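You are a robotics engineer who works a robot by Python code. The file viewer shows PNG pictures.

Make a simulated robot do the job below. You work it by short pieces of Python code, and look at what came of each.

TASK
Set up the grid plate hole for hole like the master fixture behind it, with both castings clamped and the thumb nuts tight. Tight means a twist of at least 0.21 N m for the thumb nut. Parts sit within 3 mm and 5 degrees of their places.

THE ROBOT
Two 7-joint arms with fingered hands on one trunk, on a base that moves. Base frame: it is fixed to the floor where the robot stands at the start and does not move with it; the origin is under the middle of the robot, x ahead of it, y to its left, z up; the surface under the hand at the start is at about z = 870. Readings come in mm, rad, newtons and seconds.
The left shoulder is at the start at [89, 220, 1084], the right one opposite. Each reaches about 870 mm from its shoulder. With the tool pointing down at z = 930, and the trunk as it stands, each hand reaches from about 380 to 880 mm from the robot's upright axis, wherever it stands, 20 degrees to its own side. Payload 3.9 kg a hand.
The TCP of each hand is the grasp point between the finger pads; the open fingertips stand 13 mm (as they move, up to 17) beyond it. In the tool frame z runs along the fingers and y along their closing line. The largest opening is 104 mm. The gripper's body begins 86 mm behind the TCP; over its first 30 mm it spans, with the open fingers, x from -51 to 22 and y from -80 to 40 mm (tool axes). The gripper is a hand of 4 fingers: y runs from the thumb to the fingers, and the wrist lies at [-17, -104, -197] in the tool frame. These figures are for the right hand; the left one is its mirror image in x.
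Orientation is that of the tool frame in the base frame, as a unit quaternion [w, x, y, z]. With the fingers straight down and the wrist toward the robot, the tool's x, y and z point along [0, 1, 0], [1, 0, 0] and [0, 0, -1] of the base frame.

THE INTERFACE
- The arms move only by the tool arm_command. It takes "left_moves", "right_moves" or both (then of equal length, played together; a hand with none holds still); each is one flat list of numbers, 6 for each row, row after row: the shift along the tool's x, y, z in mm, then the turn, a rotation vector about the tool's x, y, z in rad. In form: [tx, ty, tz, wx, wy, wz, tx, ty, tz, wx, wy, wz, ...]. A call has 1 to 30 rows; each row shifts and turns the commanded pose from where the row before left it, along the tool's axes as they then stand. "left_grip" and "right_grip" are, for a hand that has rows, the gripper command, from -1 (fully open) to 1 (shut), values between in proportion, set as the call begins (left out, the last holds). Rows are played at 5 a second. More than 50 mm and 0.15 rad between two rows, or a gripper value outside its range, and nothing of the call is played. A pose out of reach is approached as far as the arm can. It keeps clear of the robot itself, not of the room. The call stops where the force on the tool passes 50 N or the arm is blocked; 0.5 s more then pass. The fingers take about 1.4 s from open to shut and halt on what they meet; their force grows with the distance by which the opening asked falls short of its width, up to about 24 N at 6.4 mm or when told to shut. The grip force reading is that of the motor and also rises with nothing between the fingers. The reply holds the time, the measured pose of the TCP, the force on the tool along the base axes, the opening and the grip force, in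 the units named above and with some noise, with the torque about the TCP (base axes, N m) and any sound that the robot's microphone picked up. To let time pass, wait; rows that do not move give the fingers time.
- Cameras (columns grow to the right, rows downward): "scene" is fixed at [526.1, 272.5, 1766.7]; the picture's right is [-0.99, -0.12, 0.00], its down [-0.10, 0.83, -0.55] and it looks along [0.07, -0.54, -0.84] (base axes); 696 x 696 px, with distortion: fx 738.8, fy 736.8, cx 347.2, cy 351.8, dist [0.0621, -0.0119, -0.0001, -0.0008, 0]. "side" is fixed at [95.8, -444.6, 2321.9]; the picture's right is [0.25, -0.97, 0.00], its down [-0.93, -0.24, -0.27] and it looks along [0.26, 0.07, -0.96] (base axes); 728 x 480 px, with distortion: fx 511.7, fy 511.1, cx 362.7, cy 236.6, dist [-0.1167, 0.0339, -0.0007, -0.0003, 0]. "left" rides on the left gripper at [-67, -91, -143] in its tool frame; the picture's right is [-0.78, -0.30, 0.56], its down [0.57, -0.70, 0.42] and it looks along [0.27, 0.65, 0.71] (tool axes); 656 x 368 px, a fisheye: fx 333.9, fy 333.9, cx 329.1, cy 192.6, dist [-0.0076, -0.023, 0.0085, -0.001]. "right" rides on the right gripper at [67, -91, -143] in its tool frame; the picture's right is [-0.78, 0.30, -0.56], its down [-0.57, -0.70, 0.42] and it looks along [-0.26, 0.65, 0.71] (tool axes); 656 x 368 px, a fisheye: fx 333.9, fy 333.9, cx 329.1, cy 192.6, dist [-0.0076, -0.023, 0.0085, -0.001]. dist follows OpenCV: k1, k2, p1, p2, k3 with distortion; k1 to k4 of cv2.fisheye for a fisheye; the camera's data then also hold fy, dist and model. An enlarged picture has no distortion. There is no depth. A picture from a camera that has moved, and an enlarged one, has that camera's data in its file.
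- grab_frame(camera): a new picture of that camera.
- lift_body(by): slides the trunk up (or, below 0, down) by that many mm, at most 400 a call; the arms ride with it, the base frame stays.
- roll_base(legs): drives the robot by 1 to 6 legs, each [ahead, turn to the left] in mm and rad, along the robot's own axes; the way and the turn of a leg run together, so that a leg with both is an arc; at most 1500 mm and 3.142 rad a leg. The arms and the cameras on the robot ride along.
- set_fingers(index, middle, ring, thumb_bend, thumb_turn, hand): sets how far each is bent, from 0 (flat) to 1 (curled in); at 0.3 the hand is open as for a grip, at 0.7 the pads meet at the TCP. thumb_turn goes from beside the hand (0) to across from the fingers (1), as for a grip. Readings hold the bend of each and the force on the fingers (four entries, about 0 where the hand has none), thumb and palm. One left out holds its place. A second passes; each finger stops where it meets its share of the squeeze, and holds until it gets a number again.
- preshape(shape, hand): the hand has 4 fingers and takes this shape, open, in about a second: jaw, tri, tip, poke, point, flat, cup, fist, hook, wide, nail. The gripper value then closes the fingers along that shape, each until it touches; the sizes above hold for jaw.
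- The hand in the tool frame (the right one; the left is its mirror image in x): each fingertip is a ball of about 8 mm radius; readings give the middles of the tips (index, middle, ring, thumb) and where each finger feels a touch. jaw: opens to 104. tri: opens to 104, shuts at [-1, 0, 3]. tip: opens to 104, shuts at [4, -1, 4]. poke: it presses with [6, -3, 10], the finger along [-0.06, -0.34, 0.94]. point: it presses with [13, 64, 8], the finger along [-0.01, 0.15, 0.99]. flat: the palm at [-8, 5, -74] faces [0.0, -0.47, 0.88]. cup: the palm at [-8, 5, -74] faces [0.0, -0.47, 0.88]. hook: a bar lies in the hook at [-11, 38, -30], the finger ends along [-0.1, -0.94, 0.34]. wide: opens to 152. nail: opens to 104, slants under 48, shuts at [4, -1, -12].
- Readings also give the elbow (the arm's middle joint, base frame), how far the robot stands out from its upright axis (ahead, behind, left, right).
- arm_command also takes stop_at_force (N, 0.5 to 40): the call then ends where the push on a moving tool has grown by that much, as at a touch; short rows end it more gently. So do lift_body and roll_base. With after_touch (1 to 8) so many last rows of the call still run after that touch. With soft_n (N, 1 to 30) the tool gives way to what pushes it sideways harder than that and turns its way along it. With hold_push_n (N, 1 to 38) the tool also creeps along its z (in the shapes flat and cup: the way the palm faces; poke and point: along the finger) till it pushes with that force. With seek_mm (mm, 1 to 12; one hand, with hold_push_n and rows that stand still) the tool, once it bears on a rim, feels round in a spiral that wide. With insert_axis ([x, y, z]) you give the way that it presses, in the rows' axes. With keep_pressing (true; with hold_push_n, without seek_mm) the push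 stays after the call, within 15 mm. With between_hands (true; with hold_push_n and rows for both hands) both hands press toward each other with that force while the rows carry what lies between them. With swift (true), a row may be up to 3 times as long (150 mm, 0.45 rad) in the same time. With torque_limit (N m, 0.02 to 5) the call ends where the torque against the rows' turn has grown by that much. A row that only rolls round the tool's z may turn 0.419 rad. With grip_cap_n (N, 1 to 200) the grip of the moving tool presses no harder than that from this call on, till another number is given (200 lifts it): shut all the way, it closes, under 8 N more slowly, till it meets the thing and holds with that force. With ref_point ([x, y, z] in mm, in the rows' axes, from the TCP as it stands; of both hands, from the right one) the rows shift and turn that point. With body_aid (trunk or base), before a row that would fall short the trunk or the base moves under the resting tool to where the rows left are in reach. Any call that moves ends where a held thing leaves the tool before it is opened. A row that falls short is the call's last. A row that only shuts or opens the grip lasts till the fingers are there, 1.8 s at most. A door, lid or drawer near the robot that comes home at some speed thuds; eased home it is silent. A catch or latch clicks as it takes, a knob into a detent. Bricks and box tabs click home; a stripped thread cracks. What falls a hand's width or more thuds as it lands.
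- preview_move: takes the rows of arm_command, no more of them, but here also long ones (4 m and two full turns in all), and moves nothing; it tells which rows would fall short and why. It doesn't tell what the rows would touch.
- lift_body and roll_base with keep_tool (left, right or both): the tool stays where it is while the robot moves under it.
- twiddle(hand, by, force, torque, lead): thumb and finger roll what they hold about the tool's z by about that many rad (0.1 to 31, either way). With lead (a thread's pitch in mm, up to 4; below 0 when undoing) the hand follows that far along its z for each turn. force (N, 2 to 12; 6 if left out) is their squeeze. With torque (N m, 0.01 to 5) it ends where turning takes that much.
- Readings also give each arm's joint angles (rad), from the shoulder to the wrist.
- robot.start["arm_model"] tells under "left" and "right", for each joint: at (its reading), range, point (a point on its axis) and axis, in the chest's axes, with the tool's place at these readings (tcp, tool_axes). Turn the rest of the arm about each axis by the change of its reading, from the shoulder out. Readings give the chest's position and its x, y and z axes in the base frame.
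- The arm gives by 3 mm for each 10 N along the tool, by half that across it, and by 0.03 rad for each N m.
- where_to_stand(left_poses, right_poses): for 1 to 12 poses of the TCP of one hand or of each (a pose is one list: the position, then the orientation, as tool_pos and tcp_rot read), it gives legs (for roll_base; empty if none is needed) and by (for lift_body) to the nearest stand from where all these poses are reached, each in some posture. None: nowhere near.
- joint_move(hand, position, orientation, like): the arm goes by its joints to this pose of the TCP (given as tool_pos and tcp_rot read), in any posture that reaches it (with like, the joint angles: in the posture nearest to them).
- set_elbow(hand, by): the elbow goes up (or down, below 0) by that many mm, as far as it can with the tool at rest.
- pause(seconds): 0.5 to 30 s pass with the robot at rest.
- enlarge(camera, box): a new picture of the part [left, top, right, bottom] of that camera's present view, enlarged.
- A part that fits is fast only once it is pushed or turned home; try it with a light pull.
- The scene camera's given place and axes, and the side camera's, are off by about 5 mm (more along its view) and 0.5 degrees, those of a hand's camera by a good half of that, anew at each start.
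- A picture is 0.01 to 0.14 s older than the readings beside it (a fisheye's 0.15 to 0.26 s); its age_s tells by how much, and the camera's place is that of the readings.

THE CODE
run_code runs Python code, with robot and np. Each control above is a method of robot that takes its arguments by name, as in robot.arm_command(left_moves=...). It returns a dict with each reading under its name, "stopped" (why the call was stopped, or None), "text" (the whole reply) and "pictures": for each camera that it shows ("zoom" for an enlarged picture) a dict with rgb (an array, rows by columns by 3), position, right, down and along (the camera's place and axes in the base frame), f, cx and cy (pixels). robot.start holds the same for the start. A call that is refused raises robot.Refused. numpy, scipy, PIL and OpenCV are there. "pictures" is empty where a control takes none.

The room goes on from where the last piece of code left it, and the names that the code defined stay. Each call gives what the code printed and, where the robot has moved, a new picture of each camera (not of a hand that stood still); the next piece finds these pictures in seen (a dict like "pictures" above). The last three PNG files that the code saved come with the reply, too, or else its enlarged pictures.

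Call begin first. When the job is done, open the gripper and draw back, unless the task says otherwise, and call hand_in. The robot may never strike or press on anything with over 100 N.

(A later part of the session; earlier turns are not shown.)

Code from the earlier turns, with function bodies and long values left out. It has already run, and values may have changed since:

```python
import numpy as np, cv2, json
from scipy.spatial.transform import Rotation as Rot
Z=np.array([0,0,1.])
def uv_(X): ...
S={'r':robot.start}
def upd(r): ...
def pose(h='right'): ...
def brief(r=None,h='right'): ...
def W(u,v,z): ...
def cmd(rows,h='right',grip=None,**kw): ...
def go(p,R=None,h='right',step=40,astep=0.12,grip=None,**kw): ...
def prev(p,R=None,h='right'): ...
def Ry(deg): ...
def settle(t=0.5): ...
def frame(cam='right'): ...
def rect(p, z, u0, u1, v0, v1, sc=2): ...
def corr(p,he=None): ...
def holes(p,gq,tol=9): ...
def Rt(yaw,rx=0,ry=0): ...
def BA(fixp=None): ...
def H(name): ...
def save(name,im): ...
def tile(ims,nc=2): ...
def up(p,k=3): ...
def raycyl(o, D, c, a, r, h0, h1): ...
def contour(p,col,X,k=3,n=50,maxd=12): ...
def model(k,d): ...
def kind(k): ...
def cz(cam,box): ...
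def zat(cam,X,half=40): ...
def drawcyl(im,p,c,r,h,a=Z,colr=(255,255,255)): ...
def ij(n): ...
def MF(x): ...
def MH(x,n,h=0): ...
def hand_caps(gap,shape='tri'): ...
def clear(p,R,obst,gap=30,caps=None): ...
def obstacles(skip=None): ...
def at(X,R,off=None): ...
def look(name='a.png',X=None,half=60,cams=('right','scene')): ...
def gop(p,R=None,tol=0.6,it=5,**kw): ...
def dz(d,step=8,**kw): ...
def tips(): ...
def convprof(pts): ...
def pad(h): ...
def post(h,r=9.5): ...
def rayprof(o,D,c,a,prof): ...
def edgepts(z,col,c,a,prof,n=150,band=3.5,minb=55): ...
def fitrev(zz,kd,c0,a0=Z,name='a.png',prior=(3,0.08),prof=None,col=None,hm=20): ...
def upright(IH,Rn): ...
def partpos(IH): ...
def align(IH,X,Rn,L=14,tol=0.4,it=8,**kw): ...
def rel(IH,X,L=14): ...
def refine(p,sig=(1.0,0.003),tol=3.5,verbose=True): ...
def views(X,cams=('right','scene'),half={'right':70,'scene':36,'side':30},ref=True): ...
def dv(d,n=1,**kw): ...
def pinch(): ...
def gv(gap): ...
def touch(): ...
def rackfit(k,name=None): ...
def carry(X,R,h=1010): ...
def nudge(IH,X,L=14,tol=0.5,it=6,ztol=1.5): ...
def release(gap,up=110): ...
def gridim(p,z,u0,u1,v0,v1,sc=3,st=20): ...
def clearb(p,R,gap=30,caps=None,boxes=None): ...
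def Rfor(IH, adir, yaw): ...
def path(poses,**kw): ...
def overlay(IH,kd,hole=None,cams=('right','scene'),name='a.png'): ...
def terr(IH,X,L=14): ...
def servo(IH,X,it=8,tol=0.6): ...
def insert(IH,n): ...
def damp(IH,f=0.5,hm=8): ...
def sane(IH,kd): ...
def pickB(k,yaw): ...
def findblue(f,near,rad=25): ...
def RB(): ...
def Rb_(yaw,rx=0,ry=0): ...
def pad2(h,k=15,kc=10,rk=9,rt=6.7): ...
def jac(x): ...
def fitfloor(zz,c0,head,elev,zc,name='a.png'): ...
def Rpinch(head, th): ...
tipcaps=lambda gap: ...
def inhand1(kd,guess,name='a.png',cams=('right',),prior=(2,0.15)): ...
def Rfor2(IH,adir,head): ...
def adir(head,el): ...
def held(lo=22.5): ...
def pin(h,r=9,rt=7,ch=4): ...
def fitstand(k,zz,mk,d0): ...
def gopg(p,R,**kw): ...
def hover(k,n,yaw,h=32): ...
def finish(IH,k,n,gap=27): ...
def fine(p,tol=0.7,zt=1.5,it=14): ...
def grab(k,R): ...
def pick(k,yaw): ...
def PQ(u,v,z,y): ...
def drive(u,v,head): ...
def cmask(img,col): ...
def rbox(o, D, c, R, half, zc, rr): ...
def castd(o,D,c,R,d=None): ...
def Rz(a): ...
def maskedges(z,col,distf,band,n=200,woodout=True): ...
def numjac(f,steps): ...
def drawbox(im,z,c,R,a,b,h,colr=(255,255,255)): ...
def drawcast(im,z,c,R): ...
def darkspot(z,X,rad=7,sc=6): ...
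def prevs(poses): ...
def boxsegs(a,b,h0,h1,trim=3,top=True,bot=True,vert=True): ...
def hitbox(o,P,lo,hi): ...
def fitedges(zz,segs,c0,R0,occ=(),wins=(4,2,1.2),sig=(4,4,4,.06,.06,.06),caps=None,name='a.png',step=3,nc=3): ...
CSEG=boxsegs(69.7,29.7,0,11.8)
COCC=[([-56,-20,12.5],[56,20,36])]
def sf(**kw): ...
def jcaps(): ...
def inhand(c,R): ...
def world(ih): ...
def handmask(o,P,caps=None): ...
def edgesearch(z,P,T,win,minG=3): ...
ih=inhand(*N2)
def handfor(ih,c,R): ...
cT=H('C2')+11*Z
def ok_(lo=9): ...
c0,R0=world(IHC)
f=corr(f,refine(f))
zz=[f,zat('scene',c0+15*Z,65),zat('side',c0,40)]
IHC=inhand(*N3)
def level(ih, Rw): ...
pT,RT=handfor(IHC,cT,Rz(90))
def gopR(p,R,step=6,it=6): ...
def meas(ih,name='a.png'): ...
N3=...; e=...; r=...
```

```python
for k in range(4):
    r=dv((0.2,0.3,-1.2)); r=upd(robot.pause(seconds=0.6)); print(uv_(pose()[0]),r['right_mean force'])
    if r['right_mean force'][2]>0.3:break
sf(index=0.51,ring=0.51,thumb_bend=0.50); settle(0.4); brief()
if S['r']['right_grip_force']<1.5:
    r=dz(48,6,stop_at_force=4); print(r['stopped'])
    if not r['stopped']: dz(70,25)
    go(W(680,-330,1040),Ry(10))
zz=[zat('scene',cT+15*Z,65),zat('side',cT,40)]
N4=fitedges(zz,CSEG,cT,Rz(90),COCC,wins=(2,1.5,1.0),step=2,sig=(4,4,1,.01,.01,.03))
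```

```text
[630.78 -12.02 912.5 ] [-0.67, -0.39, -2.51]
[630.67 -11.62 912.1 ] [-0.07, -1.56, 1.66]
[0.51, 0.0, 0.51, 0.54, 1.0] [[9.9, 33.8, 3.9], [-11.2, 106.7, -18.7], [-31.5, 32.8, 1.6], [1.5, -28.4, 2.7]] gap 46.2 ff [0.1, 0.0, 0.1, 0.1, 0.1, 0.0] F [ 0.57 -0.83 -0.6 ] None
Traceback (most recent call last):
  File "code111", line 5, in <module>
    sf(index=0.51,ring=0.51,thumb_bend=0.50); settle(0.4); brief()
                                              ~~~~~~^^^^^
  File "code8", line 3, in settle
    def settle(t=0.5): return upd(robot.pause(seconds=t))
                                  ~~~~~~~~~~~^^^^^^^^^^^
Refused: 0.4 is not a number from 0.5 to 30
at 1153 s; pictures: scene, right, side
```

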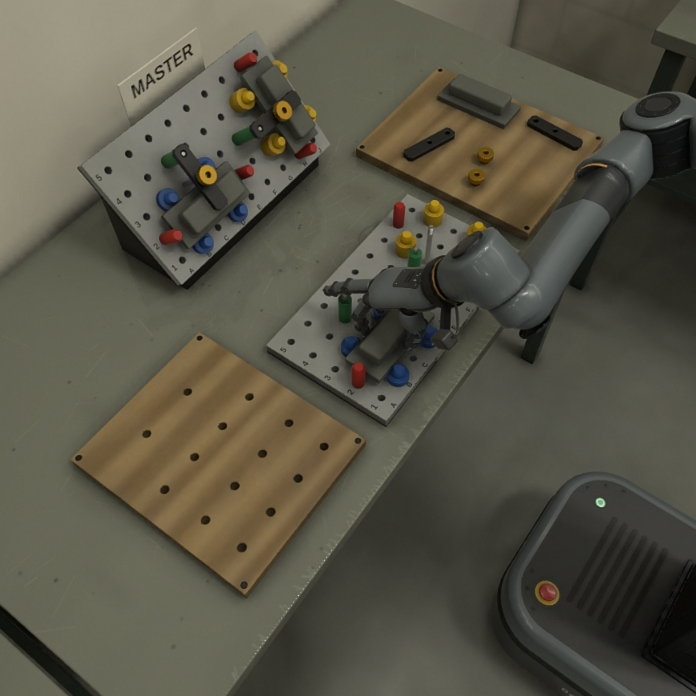

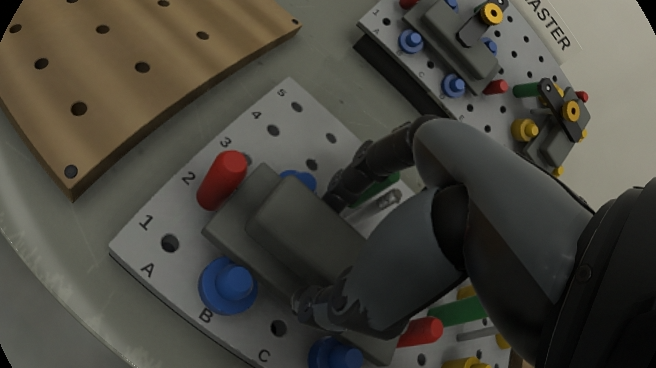

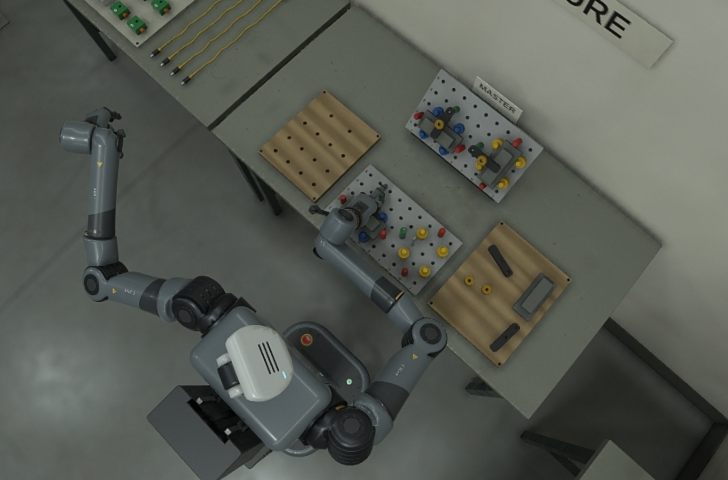

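```python
settle(0.5); brief(); tips()
r=dz(48,6,stop_at_force=4); print(r['stopped'])
if not r['stopped']:
    dz(70,25); go(W(680,-380,1040),Ry(10))
zz=[zat('scene',cT+15*Z,65),zat('side',cT,40)]
N4=fitedges(zz,CSEG,cT,Rz(90),COCC,wins=(2,1.5,1.0),step=2,sig=(4,4,1,.01,.01,.03))
ok=prevs([(W(790,-540,1020),Ry(90.5)),(W(808,-540.5,897),Ry(90.5)),(W(790,-540,1020),Ry(90.5)),(W(667,-222,1020),Ry(96)),(W(667,-222,924),Ry(96))])
```

```text
t 1153.4 uvz [630.61  -9.83 908.3 ] yaw 6.0 F [-0.04 -0.14  0.4 ] gap 46.2 gf 0.2 ff [0.1, 0.0, 0.0, 0.0, 0.0, 0.0] stop None
[[9.9, 33.8, 3.9], [-11.2, 106.7, -18.7], [-31.5, 32.8, 1.6], [1.5, -28.4, 2.7]]
None
fit n [255, 278] med 0.18 c [635.49 -18.58 881.1 ] dir 89.07 tilt [-0.08  0.14]
22 right hand would fall short: row 8, 9, 10, 11, 12, 13, 14 (row 8: the arm is stretched; short by 12.0 mm and 0.087 rad; another posture of the arm reaches the last pose; with body_aid the robot looks for a place from which the rows are in reach)
at 1159 s; pictures: scene, right, side, a.png
```

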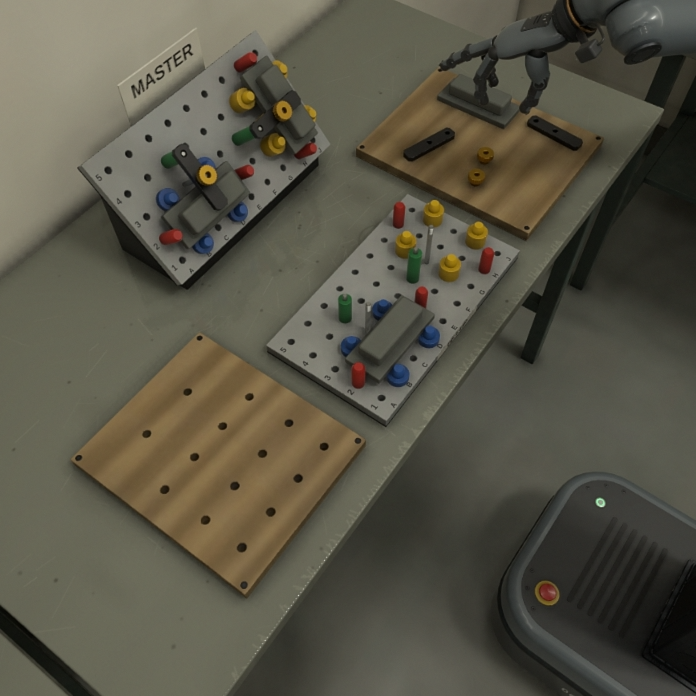

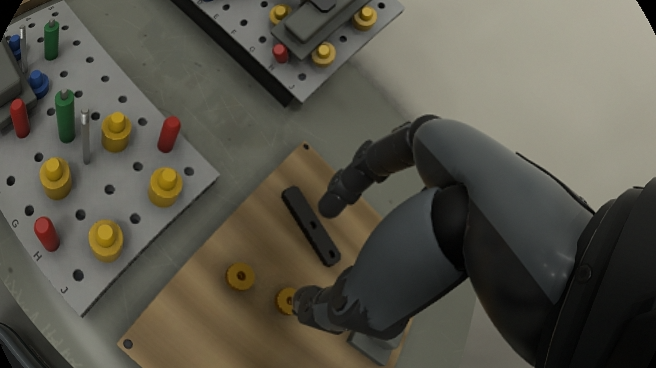

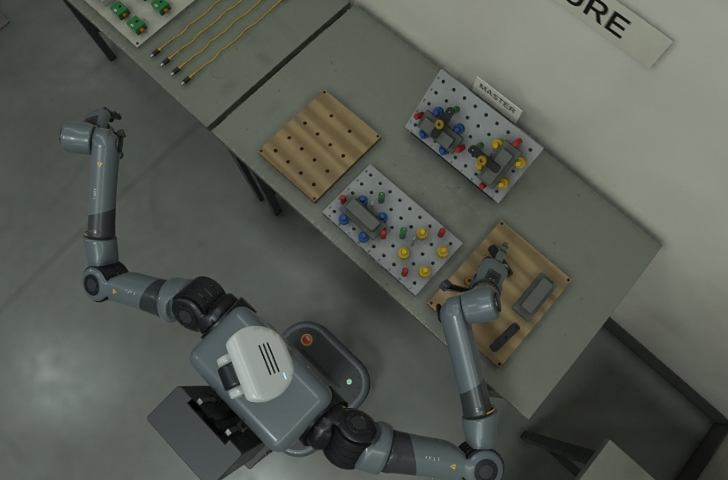

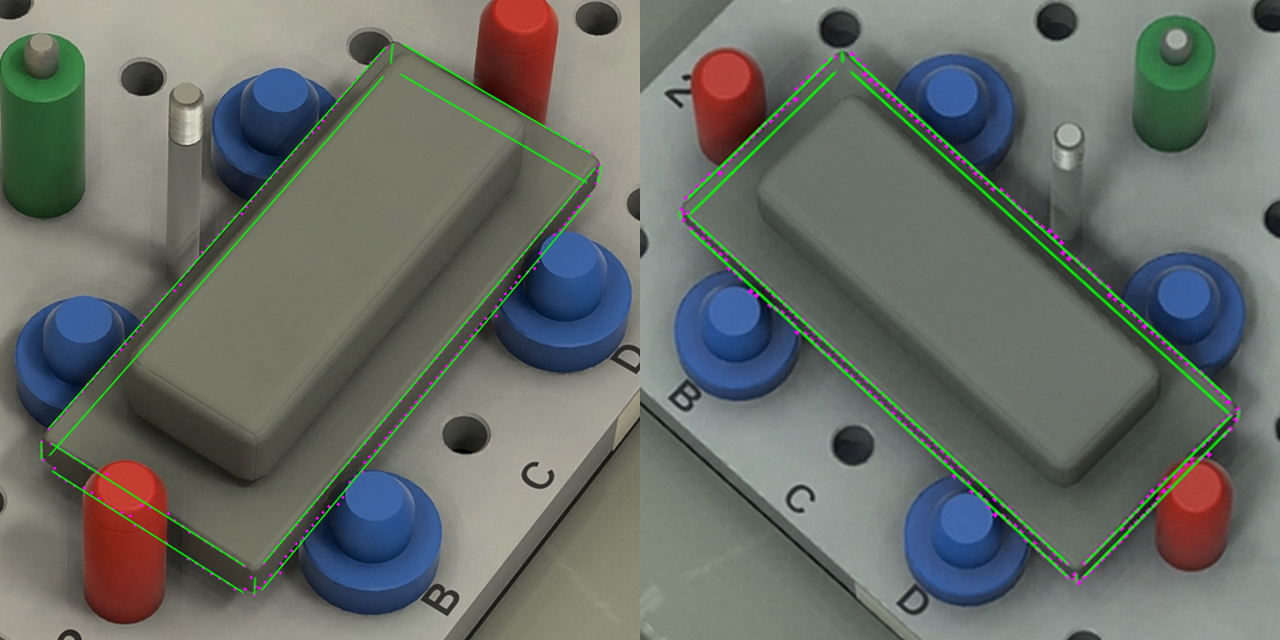

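```python
r=upd(robot.roll_base(legs=[[100,0]],keep_tool='right')); brief(); print(uv_(RB()[0]),r['right_elbow'])
ok=prevs([(W(789,-540.6,1000),Ry(90.5)),(W(789,-540.6,897),Ry(90.5)),(W(789,-540,1020),Ry(90.5)),(W(667,-222,1020),Ry(96)),(W(667,-222,924),Ry(96))])
if ok:
    sf(index=0.46,ring=0.46,thumb_bend=0.46)
    go(W(789.2,-540.6,1000),Ry(90.5)); gop(W(789.2,-540.6,925),Ry(90.5),step=15); brief(); tips()
```

```text
t 1162.5 uvz [ 682.67 -381.14 1037.8 ] yaw 10.1 F [-0.73  0.29  0.6 ] gap 46.2 gf 0.2 ff [0.0, 0.0, 0.1, 0.1, 0.1, 0.1] stop None
[ 204.49 -178.81    0.  ] [2.8, -763.4, 1112.1]
21 every row is in reach
[0.46, 0.0, 0.46, 0.57, 1.0] [[9.6, 39.8, 4.1], [-11.2, 106.7, -18.7], [-33.3, 38.9, 0.1], [-1.6, -40.3, 3.2]] gap 64.3 ff [0.0, 0.1, 0.1, 0.0, 0.0, 0.1] F [-0.42  0.57  0.2 ] None
t 1172.7 uvz [ 789.86 -540.69  924.6 ] yaw 90.0 F [-0.05  0.09  0.3 ] gap 64.3 gf 0.0 ff [0.0, 0.1, 0.1, 0.0, 0.0, 0.0] stop None
[[9.6, 39.8, 4.1], [-11.2, 106.7, -18.7], [-33.3, 38.9, 0.1], [-1.6, -40.3, 3.2]]
at 1173 s; pictures: scene, right, left, side
```

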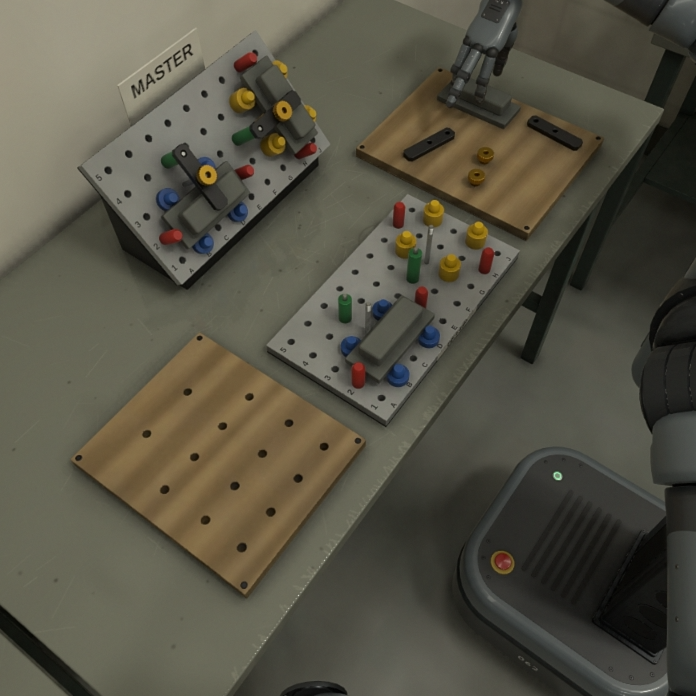

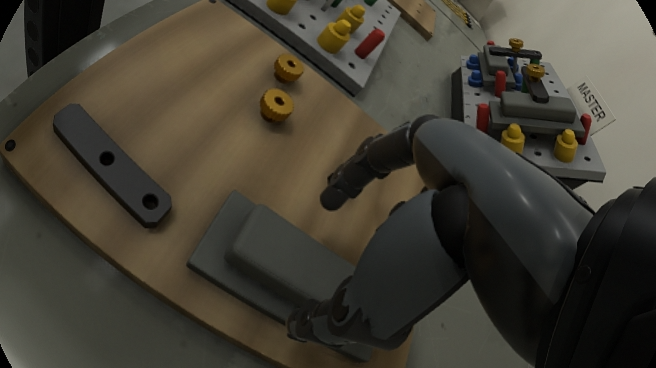

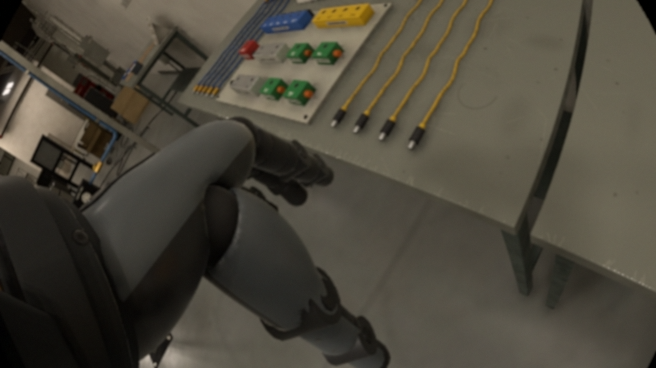

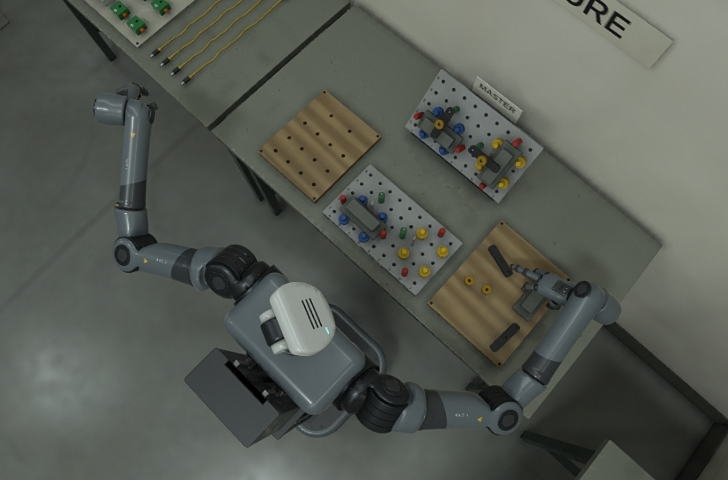

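```python
T=W(789.4,-540.6,897.5)
r=go(T,Ry(90.5),step=6,stop_at_force=4); print(r['stopped']); fine(T,zt=1,it=6)
sf(index=0.52,ring=0.52,thumb_bend=0.52); fine(T,zt=1.2,it=6); brief()
sf(index=0.68,ring=0.60,thumb_bend=0.68); settle(0.8); brief(); tips(); touch()
pg=pose()[0]
if S['r']['right_grip_force']>10:
    r=dz(17,2.5); r=upd(robot.pause(seconds=1.5)); brief(); tips(); touch(); print(r['right_mean force'],r['right_moment'])
    c0,R0=world(IHC);c0[2]=869.8+pose()[0][2]-pg[2]
    zz=[corr(frame()),zat('scene',c0+15*Z,60),zat('side',c0,40)]
    N2=fitedges(zz,CSEG,c0,R0,COCC,wins=(4,2.5,1.5,1.0),caps=jcaps(),step=2,sig=(4,4,.3,.004,.004,.06))
    ih=inhand(*N2);print(ih[0],np.degrees(Rot.from_matrix(ih[1]@np.diag([1,-1,-1])).as_rotvec()))
```

```text
None
[0.52, 0.0, 0.52, 0.52, 1.0] [[9.6, 31.1, 3.7], [-11.2, 106.7, -18.7], [-31.9, 31.4, 1.2], [-0.1, -32.8, 2.8]] gap 48.6 ff [0.0, 0.0, 0.1, 0.0, 0.1, 0.0] F [ 0.1  -0.18  0.6 ] None
t 1184.7 uvz [ 789.29 -540.89  896.7 ] yaw 90.5 F [-0.76 -0.07 -0.6 ] gap 48.6 gf 0.0 ff [0.0, 0.0, 0.1, 0.0, 0.0, 0.0] stop None
[0.51, 0.0, 0.56, 0.39, 0.99] [[9.5, 29.8, 7.3], [-11.2, 106.7, -18.7], [-32.5, 26.2, 2.2], [3.1, -20.6, 5.0]] gap 35.0 ff [6.4, 0.0, 7.3, 0.0, 14.7, 0.1] F [ 0.   -1.25  3.7 ] None
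t 1186.6 uvz [ 788.36 -541.28  898.6 ] yaw 91.0 F [ 1.33 -2.23  3.5 ] gap 35.0 gf 14.4 ff [6.4, 0.0, 7.4, 0.0, 15.0, 0.0] stop None
[[9.5, 29.8, 7.3], [-11.2, 106.7, -18.7], [-32.5, 26.2, 2.2], [3.1, -20.6, 5.0]]
['right_touch: [[9.5, 22.6, 6.2], -, [-31.0, 21.6, 1.9], [3.0, -15.1, 4.5]]']
t 1189.8 uvz [ 790.61 -540.4   913.6 ] yaw 90.6 F [-0.34  0.84 -4.9 ] gap 35.1 gf 13.8 ff [7.5, 0.1, 6.5, 0.1, 13.9, 0.1] stop None
[[9.5, 29.8, 7.3], [-11.2, 106.7, -18.7], [-32.4, 25.3, 1.5], [3.3, -19.5, 4.9]]
['right_touch: [[10.5, 24.2, 6.7], -, [-30.9, 19.8, 2.3], [3.7, -14.4, 4.9]]']
[0.14, 0.08, -5.28] [-0.01, 0.06, -0.03]
fit n [164, 177, 129] med 0.29 c [ 798.83 -537.88  885.16] dir 175.17 tilt [-0.21  0.22]
[-8.23  2.49 28.44] [ 0.11 -0.18  5.42]
at 1190 s; pictures: scene, right, side, a.png
```

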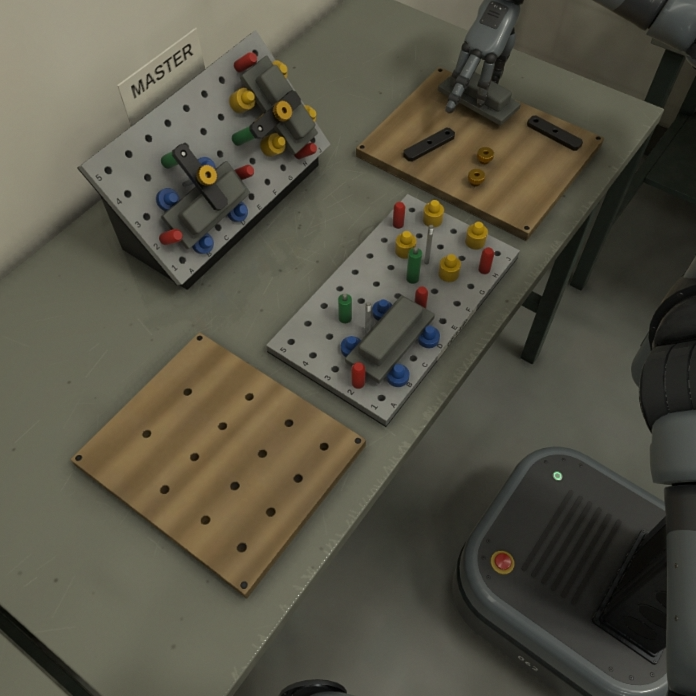

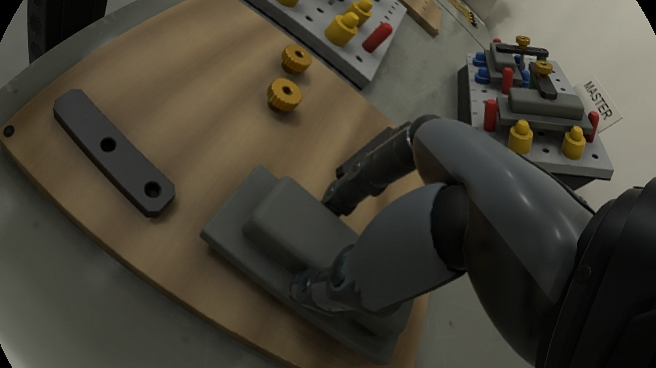

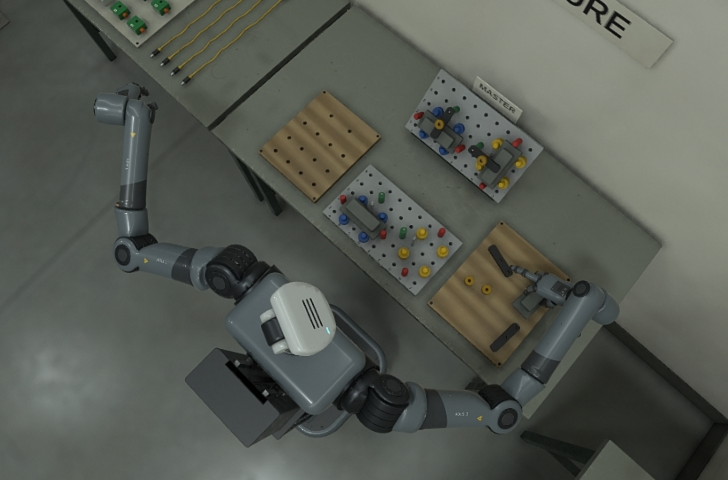

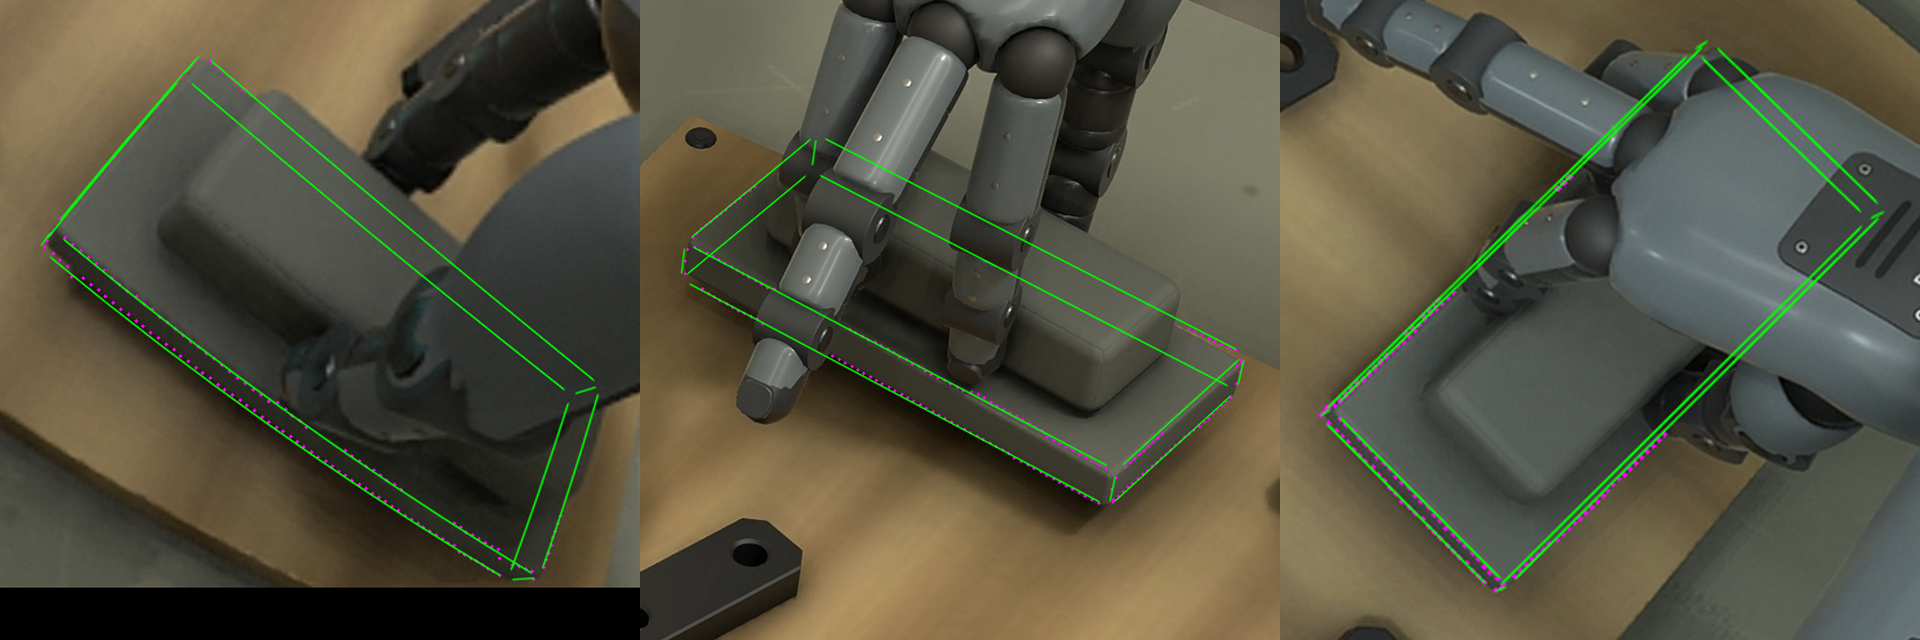

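```python
IHC=ih; cT=H('H3')+25*Z
pT,RT=handfor(IHC,cT,Rz(180));print(uv_(pT))
ob=obstacles();print([clear(pT,RT,ob,caps=[cp]) for cp in jcaps()[:9]])
go(W(785,-535,960),step=6)
if ok_(): go(W(770,-510,1012),RT,step=10)
if ok_(): go(pT+Z*(1012-pT[2]),RT,step=15)
if ok_(): gopR(pT+Z*66,RT,step=8)
brief();tips();print('target',uv_(cT))
N3=meas(IHC)
```

```text
[ 667.89 -221.99  923.27]
[(6.8, 'Y1'), (8.6, 'G3'), (-0.3, 'GT'), (13.8, 'G3'), (7.8, 'G3'), (8.4, 'G3'), (17.4, 'Y4'), (24.2, 'Y4'), (50.0, 'Y4')]
t 1205.6 uvz [ 670.34 -223.84  988.7 ] yaw 95.3 F [-0.34 -0.64 -4.9 ] gap 35.4 gf 13.9 ff [7.9, 0.0, 6.0, 0.1, 13.9, 0.1] stop None
[[8.7, 30.1, 7.1], [-11.2, 106.7, -18.7], [-32.6, 24.3, 1.8], [3.3, -19.5, 4.9]]
target [ 675.76 -218.69  894.81]
refine 10 mean err [-0.28 -0.03] dx [-0.87  0.61  0.01] [-1.11 -3.26 -0.71] res 0.67
fit n [152, 175, 134] med 0.26 c [ 676.96 -218.62  959.87] dir 178.52 tilt [-0.32 -0.01]
pred [ 678.29 -220.55  960.26]
at 1206 s; pictures: scene, right, side, a.png
```

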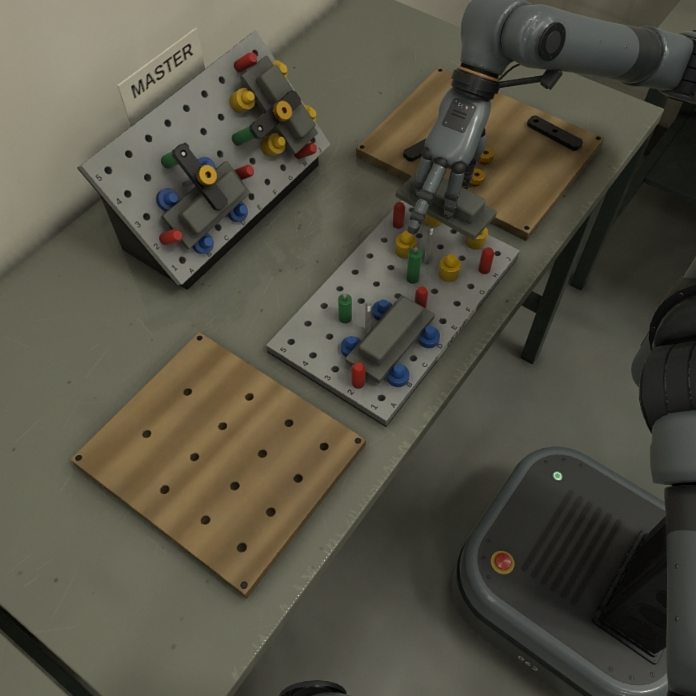

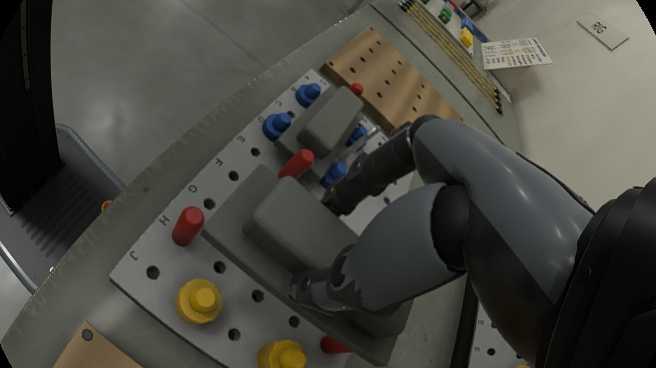

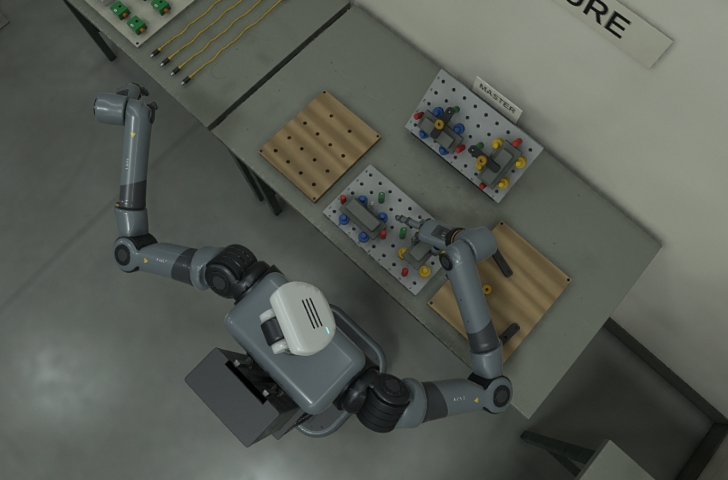

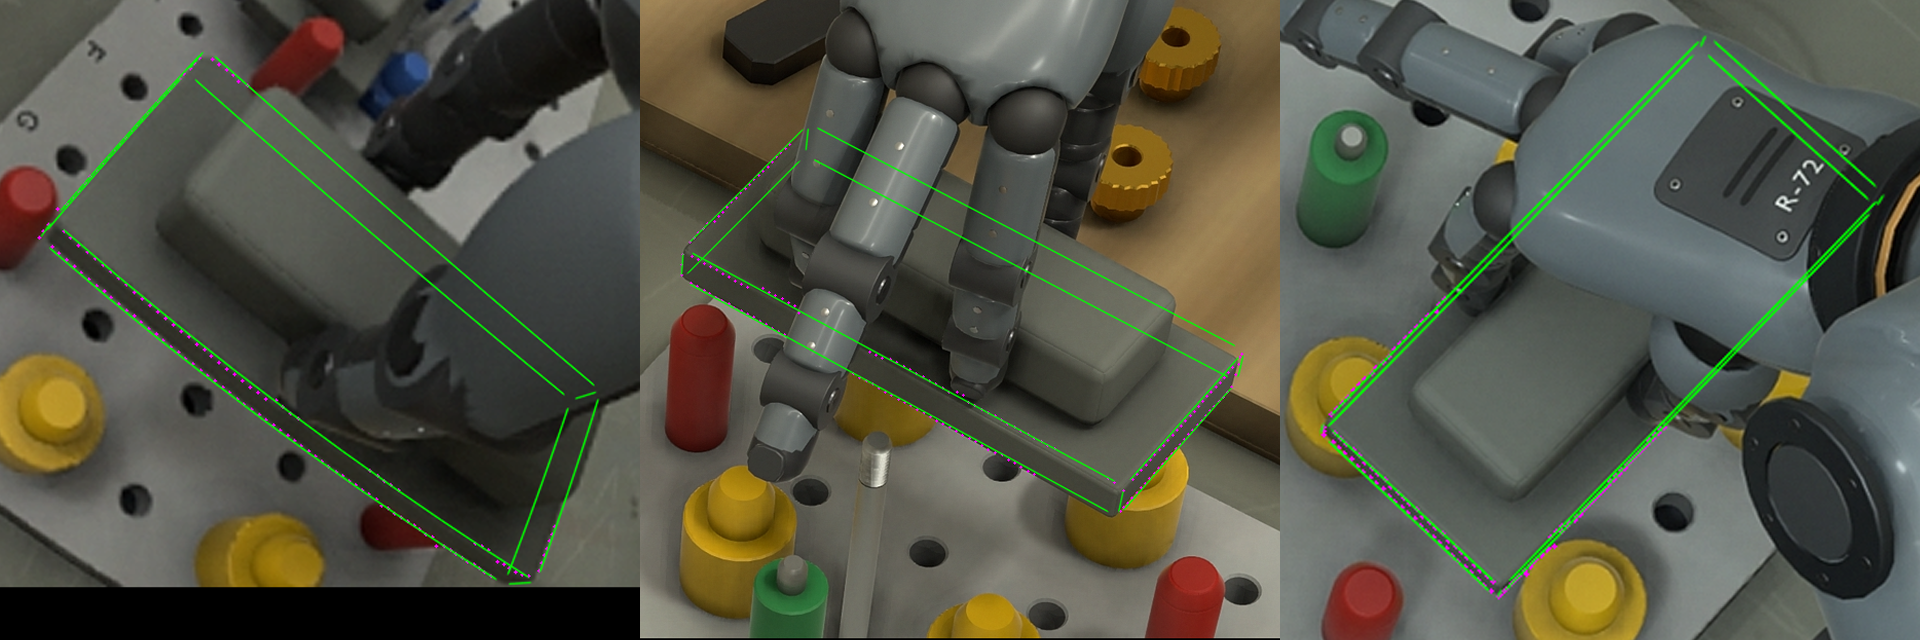

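```python
N3=fitedges([corr(frame()),zat('scene',N3[0]+15*Z,65),zat('side',N3[0],40)],CSEG,N3[0]-0.8*Z,N3[1],COCC,wins=(2,1.5,1.0),caps=jcaps(),step=2,sig=(4,4,1,.008,.008,.03),name=None)
IHC=inhand(*N3);print(IHC[0])
pT,RT=handfor(IHC,cT,Rz(180));print(uv_(pT))
gopR(pT+Z*25,RT,step=6);brief()
N3=meas(IHC)
```

```text
fit n [152, 175, 131] med 0.28 c [ 677.11 -218.6   959.29] dir 178.21 tilt [-0.6   0.31]
[-7.24  4.53 29.41]
[ 669.46 -224.28  924.25]
t 1211.1 uvz [ 669.06 -224.42  949.4 ] yaw 96.9 F [-0.19 -0.9  -5.6 ] gap 35.4 gf 14.3 ff [7.8, 0.0, 6.0, 0.0, 13.9, 0.0] stop None
refine 5 mean err [-0.34  0.25] dx [-0.07  0.37 -0.31] [ 0.23 -0.94 -0.54] res 0.44
fit n [157, 197, 133] med 0.24 c [ 676.85 -219.88  920.2 ] dir 179.99 tilt [-0.04  0.25]
pred [ 675.42 -218.95  919.94]
at 1211 s; pictures: scene, right, side, a.png
```

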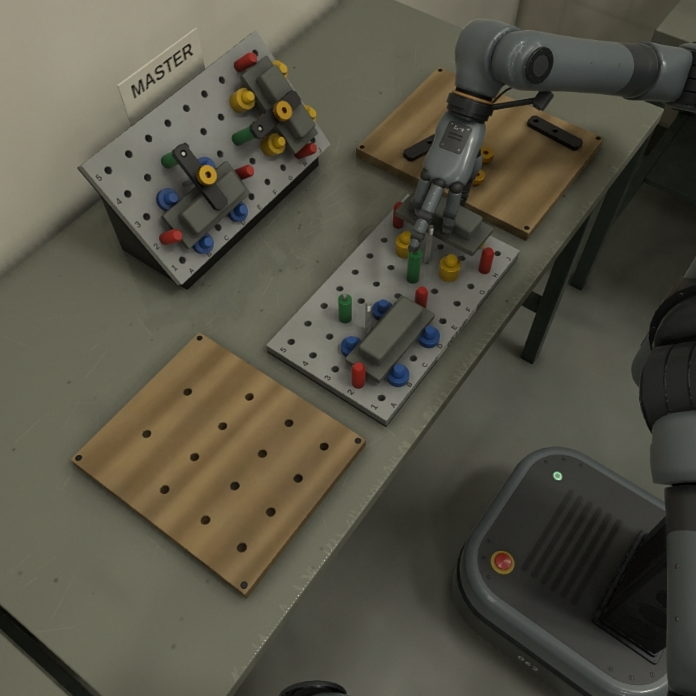

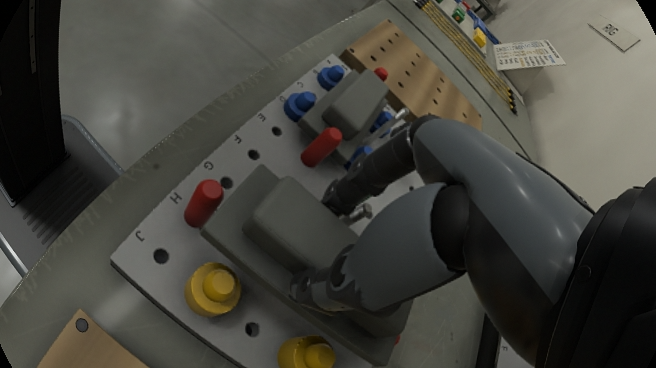

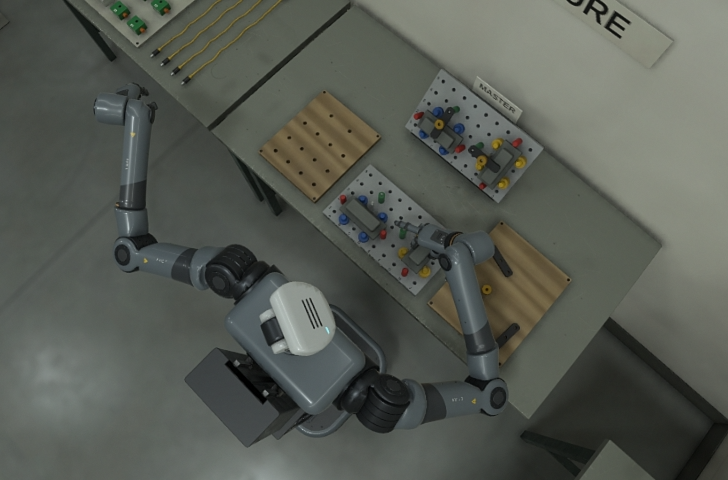

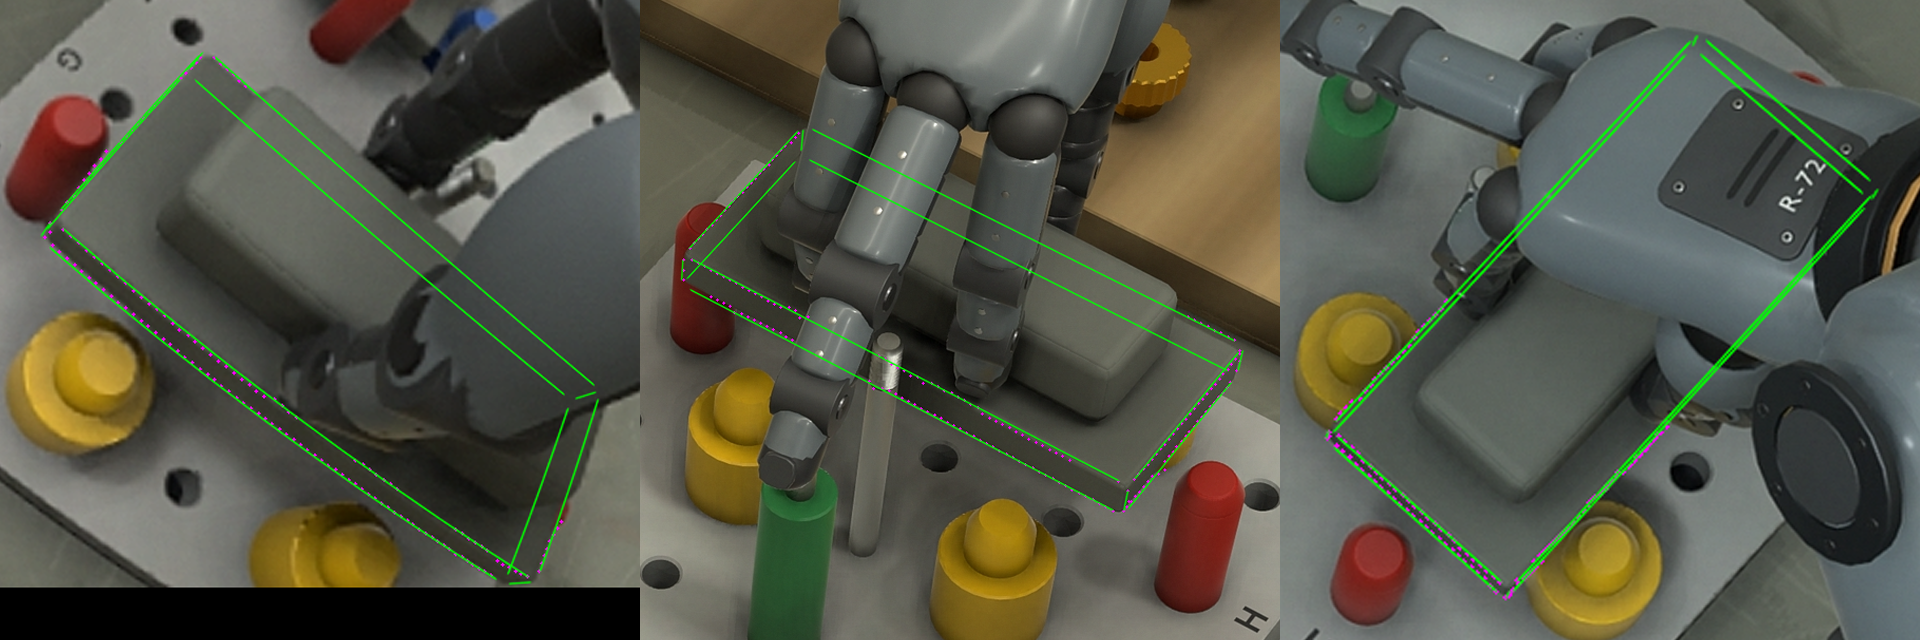

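```python
e=uv_(cT-N3[0]);r=dv((e[0]*.7,e[1]*.7,-5),2,stop_at_force=4);settle();brief()
N3=meas(IHC,None);e=uv_(cT-N3[0]);print(e)
if np.linalg.norm(e[:2])<1.8:
    r=dv((e[0]*.6,e[1]*.6,e[2]-2),12,stop_at_force=6);r2=upd(robot.pause(seconds=0.6));print(r['stopped']);brief();print(r2['right_mean force'],r2['right_moment']);touch()
    N3=meas(IHC)
```

```text
t 1212.5 uvz [ 669.2  -222.18  944.3 ] yaw 96.9 F [-0.14  0.26 -5.4 ] gap 35.4 gf 14.0 ff [7.9, 0.0, 6.0, 0.1, 13.9, 0.0] stop None
refine 5 mean err [-0.53  1.09] dx [-0.21  0.82 -0.42] [ 0.9  -0.39 -0.29] res 0.43
fit n [160, 173, 130] med 0.24 c [ 676.64 -218.34  914.26] dir 179.91 tilt [-0.28  0.16]
pred [ 675.55 -216.65  914.85]
[ -0.89  -0.34 -19.46]
stopped in row 12 (right hand): the force on the tool changed by as much as was asked; the commanded pose now lies on the row's line, as far along as the tool got
t 1216.2 uvz [ 669.09 -222.81  926.  ] yaw 96.9 F [-0.73  0.29 -4.6 ] gap 35.4 gf 14.3 ff [7.8, 0.1, 6.0, 0.0, 14.0, 0.0] stop None
[-0.54, 0.18, -3.86] [0.03, 0.08, 0.01]
['right_touch: [[10.3, 25.2, 6.6], -, [-31.0, 18.7, 2.7], [3.5, -15.1, 5.1]]']
refine 5 mean err [-0.55  0.48] dx [ 0.11  0.69 -0.77] [-0.65 -0.77  1.53] res 0.84
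fit n [138, 177, 132] med 0.24 c [ 676.35 -218.46  895.71] dir 179.51 tilt [-0.09  0.28]
pred [ 675.45 -217.34  896.54]
at 1216 s; pictures: scene, right, side, a.png
```

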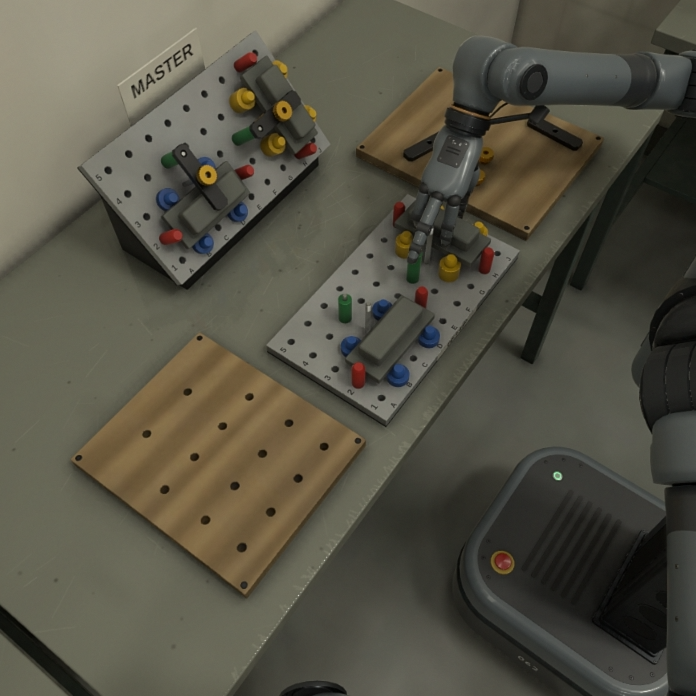

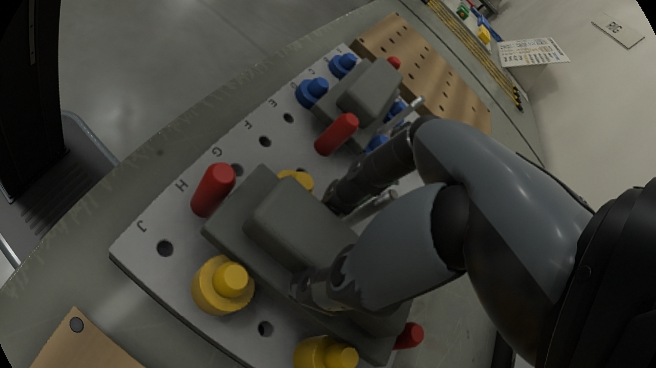

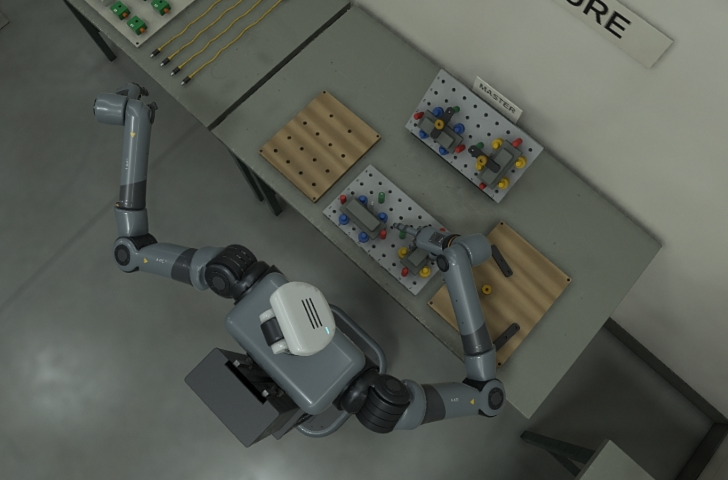

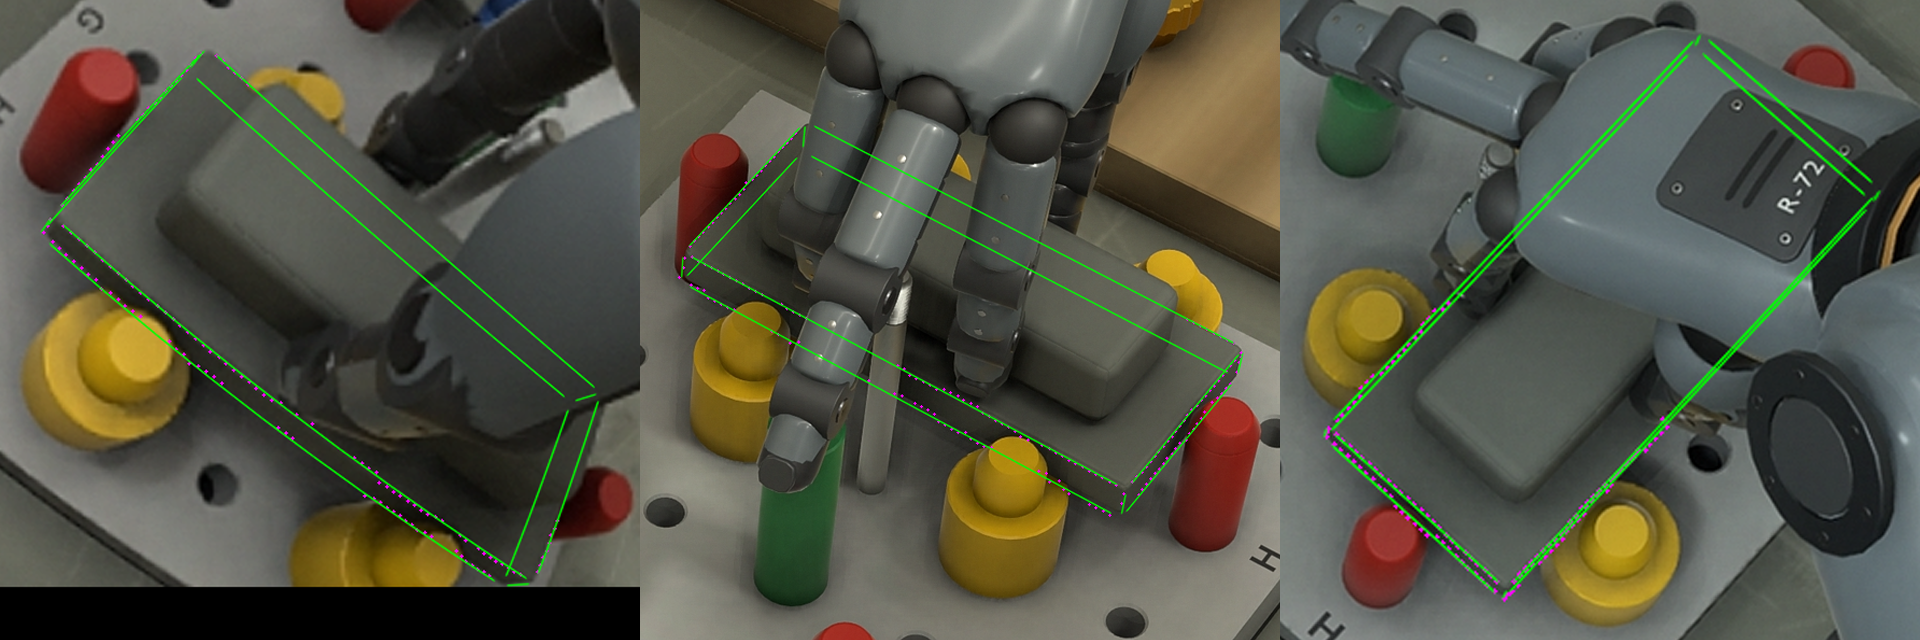

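```python
for k in range(3):
    r=dv((0,0,-1.0)); r=upd(robot.pause(seconds=0.6)); print(uv_(pose()[0]),r['right_mean force'])
    if r['right_mean force'][2]>-1.5:break
sf(index=0.51,ring=0.51,thumb_bend=0.50); settle(0.5); brief()
if S['r']['right_grip_force']<1.5:
    r=dz(48,6,stop_at_force=4); print(r['stopped'])
    if not r['stopped']:
        dz(60,25); 
        if prevs([(W(720,-700,1060),Ry(60))]): go(W(720,-700,1060),Ry(60))
zz=[zat('scene',cT+15*Z,65),zat('side',cT,40)]
N5=fitedges(zz,CSEG,cT,Rz(180),COCC,wins=(2,1.5,1.0),step=2,sig=(4,4,1,.01,.01,.03))
zs=zat('scene',W(730,-470,880),110); zd=zat('side',W(730,-470,880),70)
save('b.png',tile([gridim(z,879.8,750,890,-450,-350,5,10) for z in (zs,zd)],2))
save('c.png',tile([gridim(z,879.8,580,720,-600,-500,5,10) for z in (zs,zd)],2))
```

```text
[ 668.92 -222.9   926.  ] [0.7, 0.27, -3.09]
[ 668.74 -223.    925.7 ] [1.38, 0.36, -0.06]
[0.5, 0.0, 0.5, 0.56, 1.0] [[9.5, 32.8, 3.6], [-11.2, 106.7, -18.7], [-31.6, 32.5, 1.4], [0.0, -27.0, 3.0]] gap 46.3 ff [0.0, 0.0, 0.0, 0.0, 0.0, 0.0] F [ 0.27 -0.08  0.1 ] None
t 1219.8 uvz [ 667.11 -222.52  923.8 ] yaw 96.9 F [ 0.18 -0.13  0.1 ] gap 46.2 gf 0.1 ff [0.0, 0.1, 0.1, 0.0, 0.0, 0.0] stop None
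None
8 every row is in reach
fit n [190, 285] med 0.19 c [ 676.43 -219.17  894.64] dir 179.72 tilt [-0.06  0.32]
at 1226 s; pictures: scene, right, side, a.png, b.png, c.png
```

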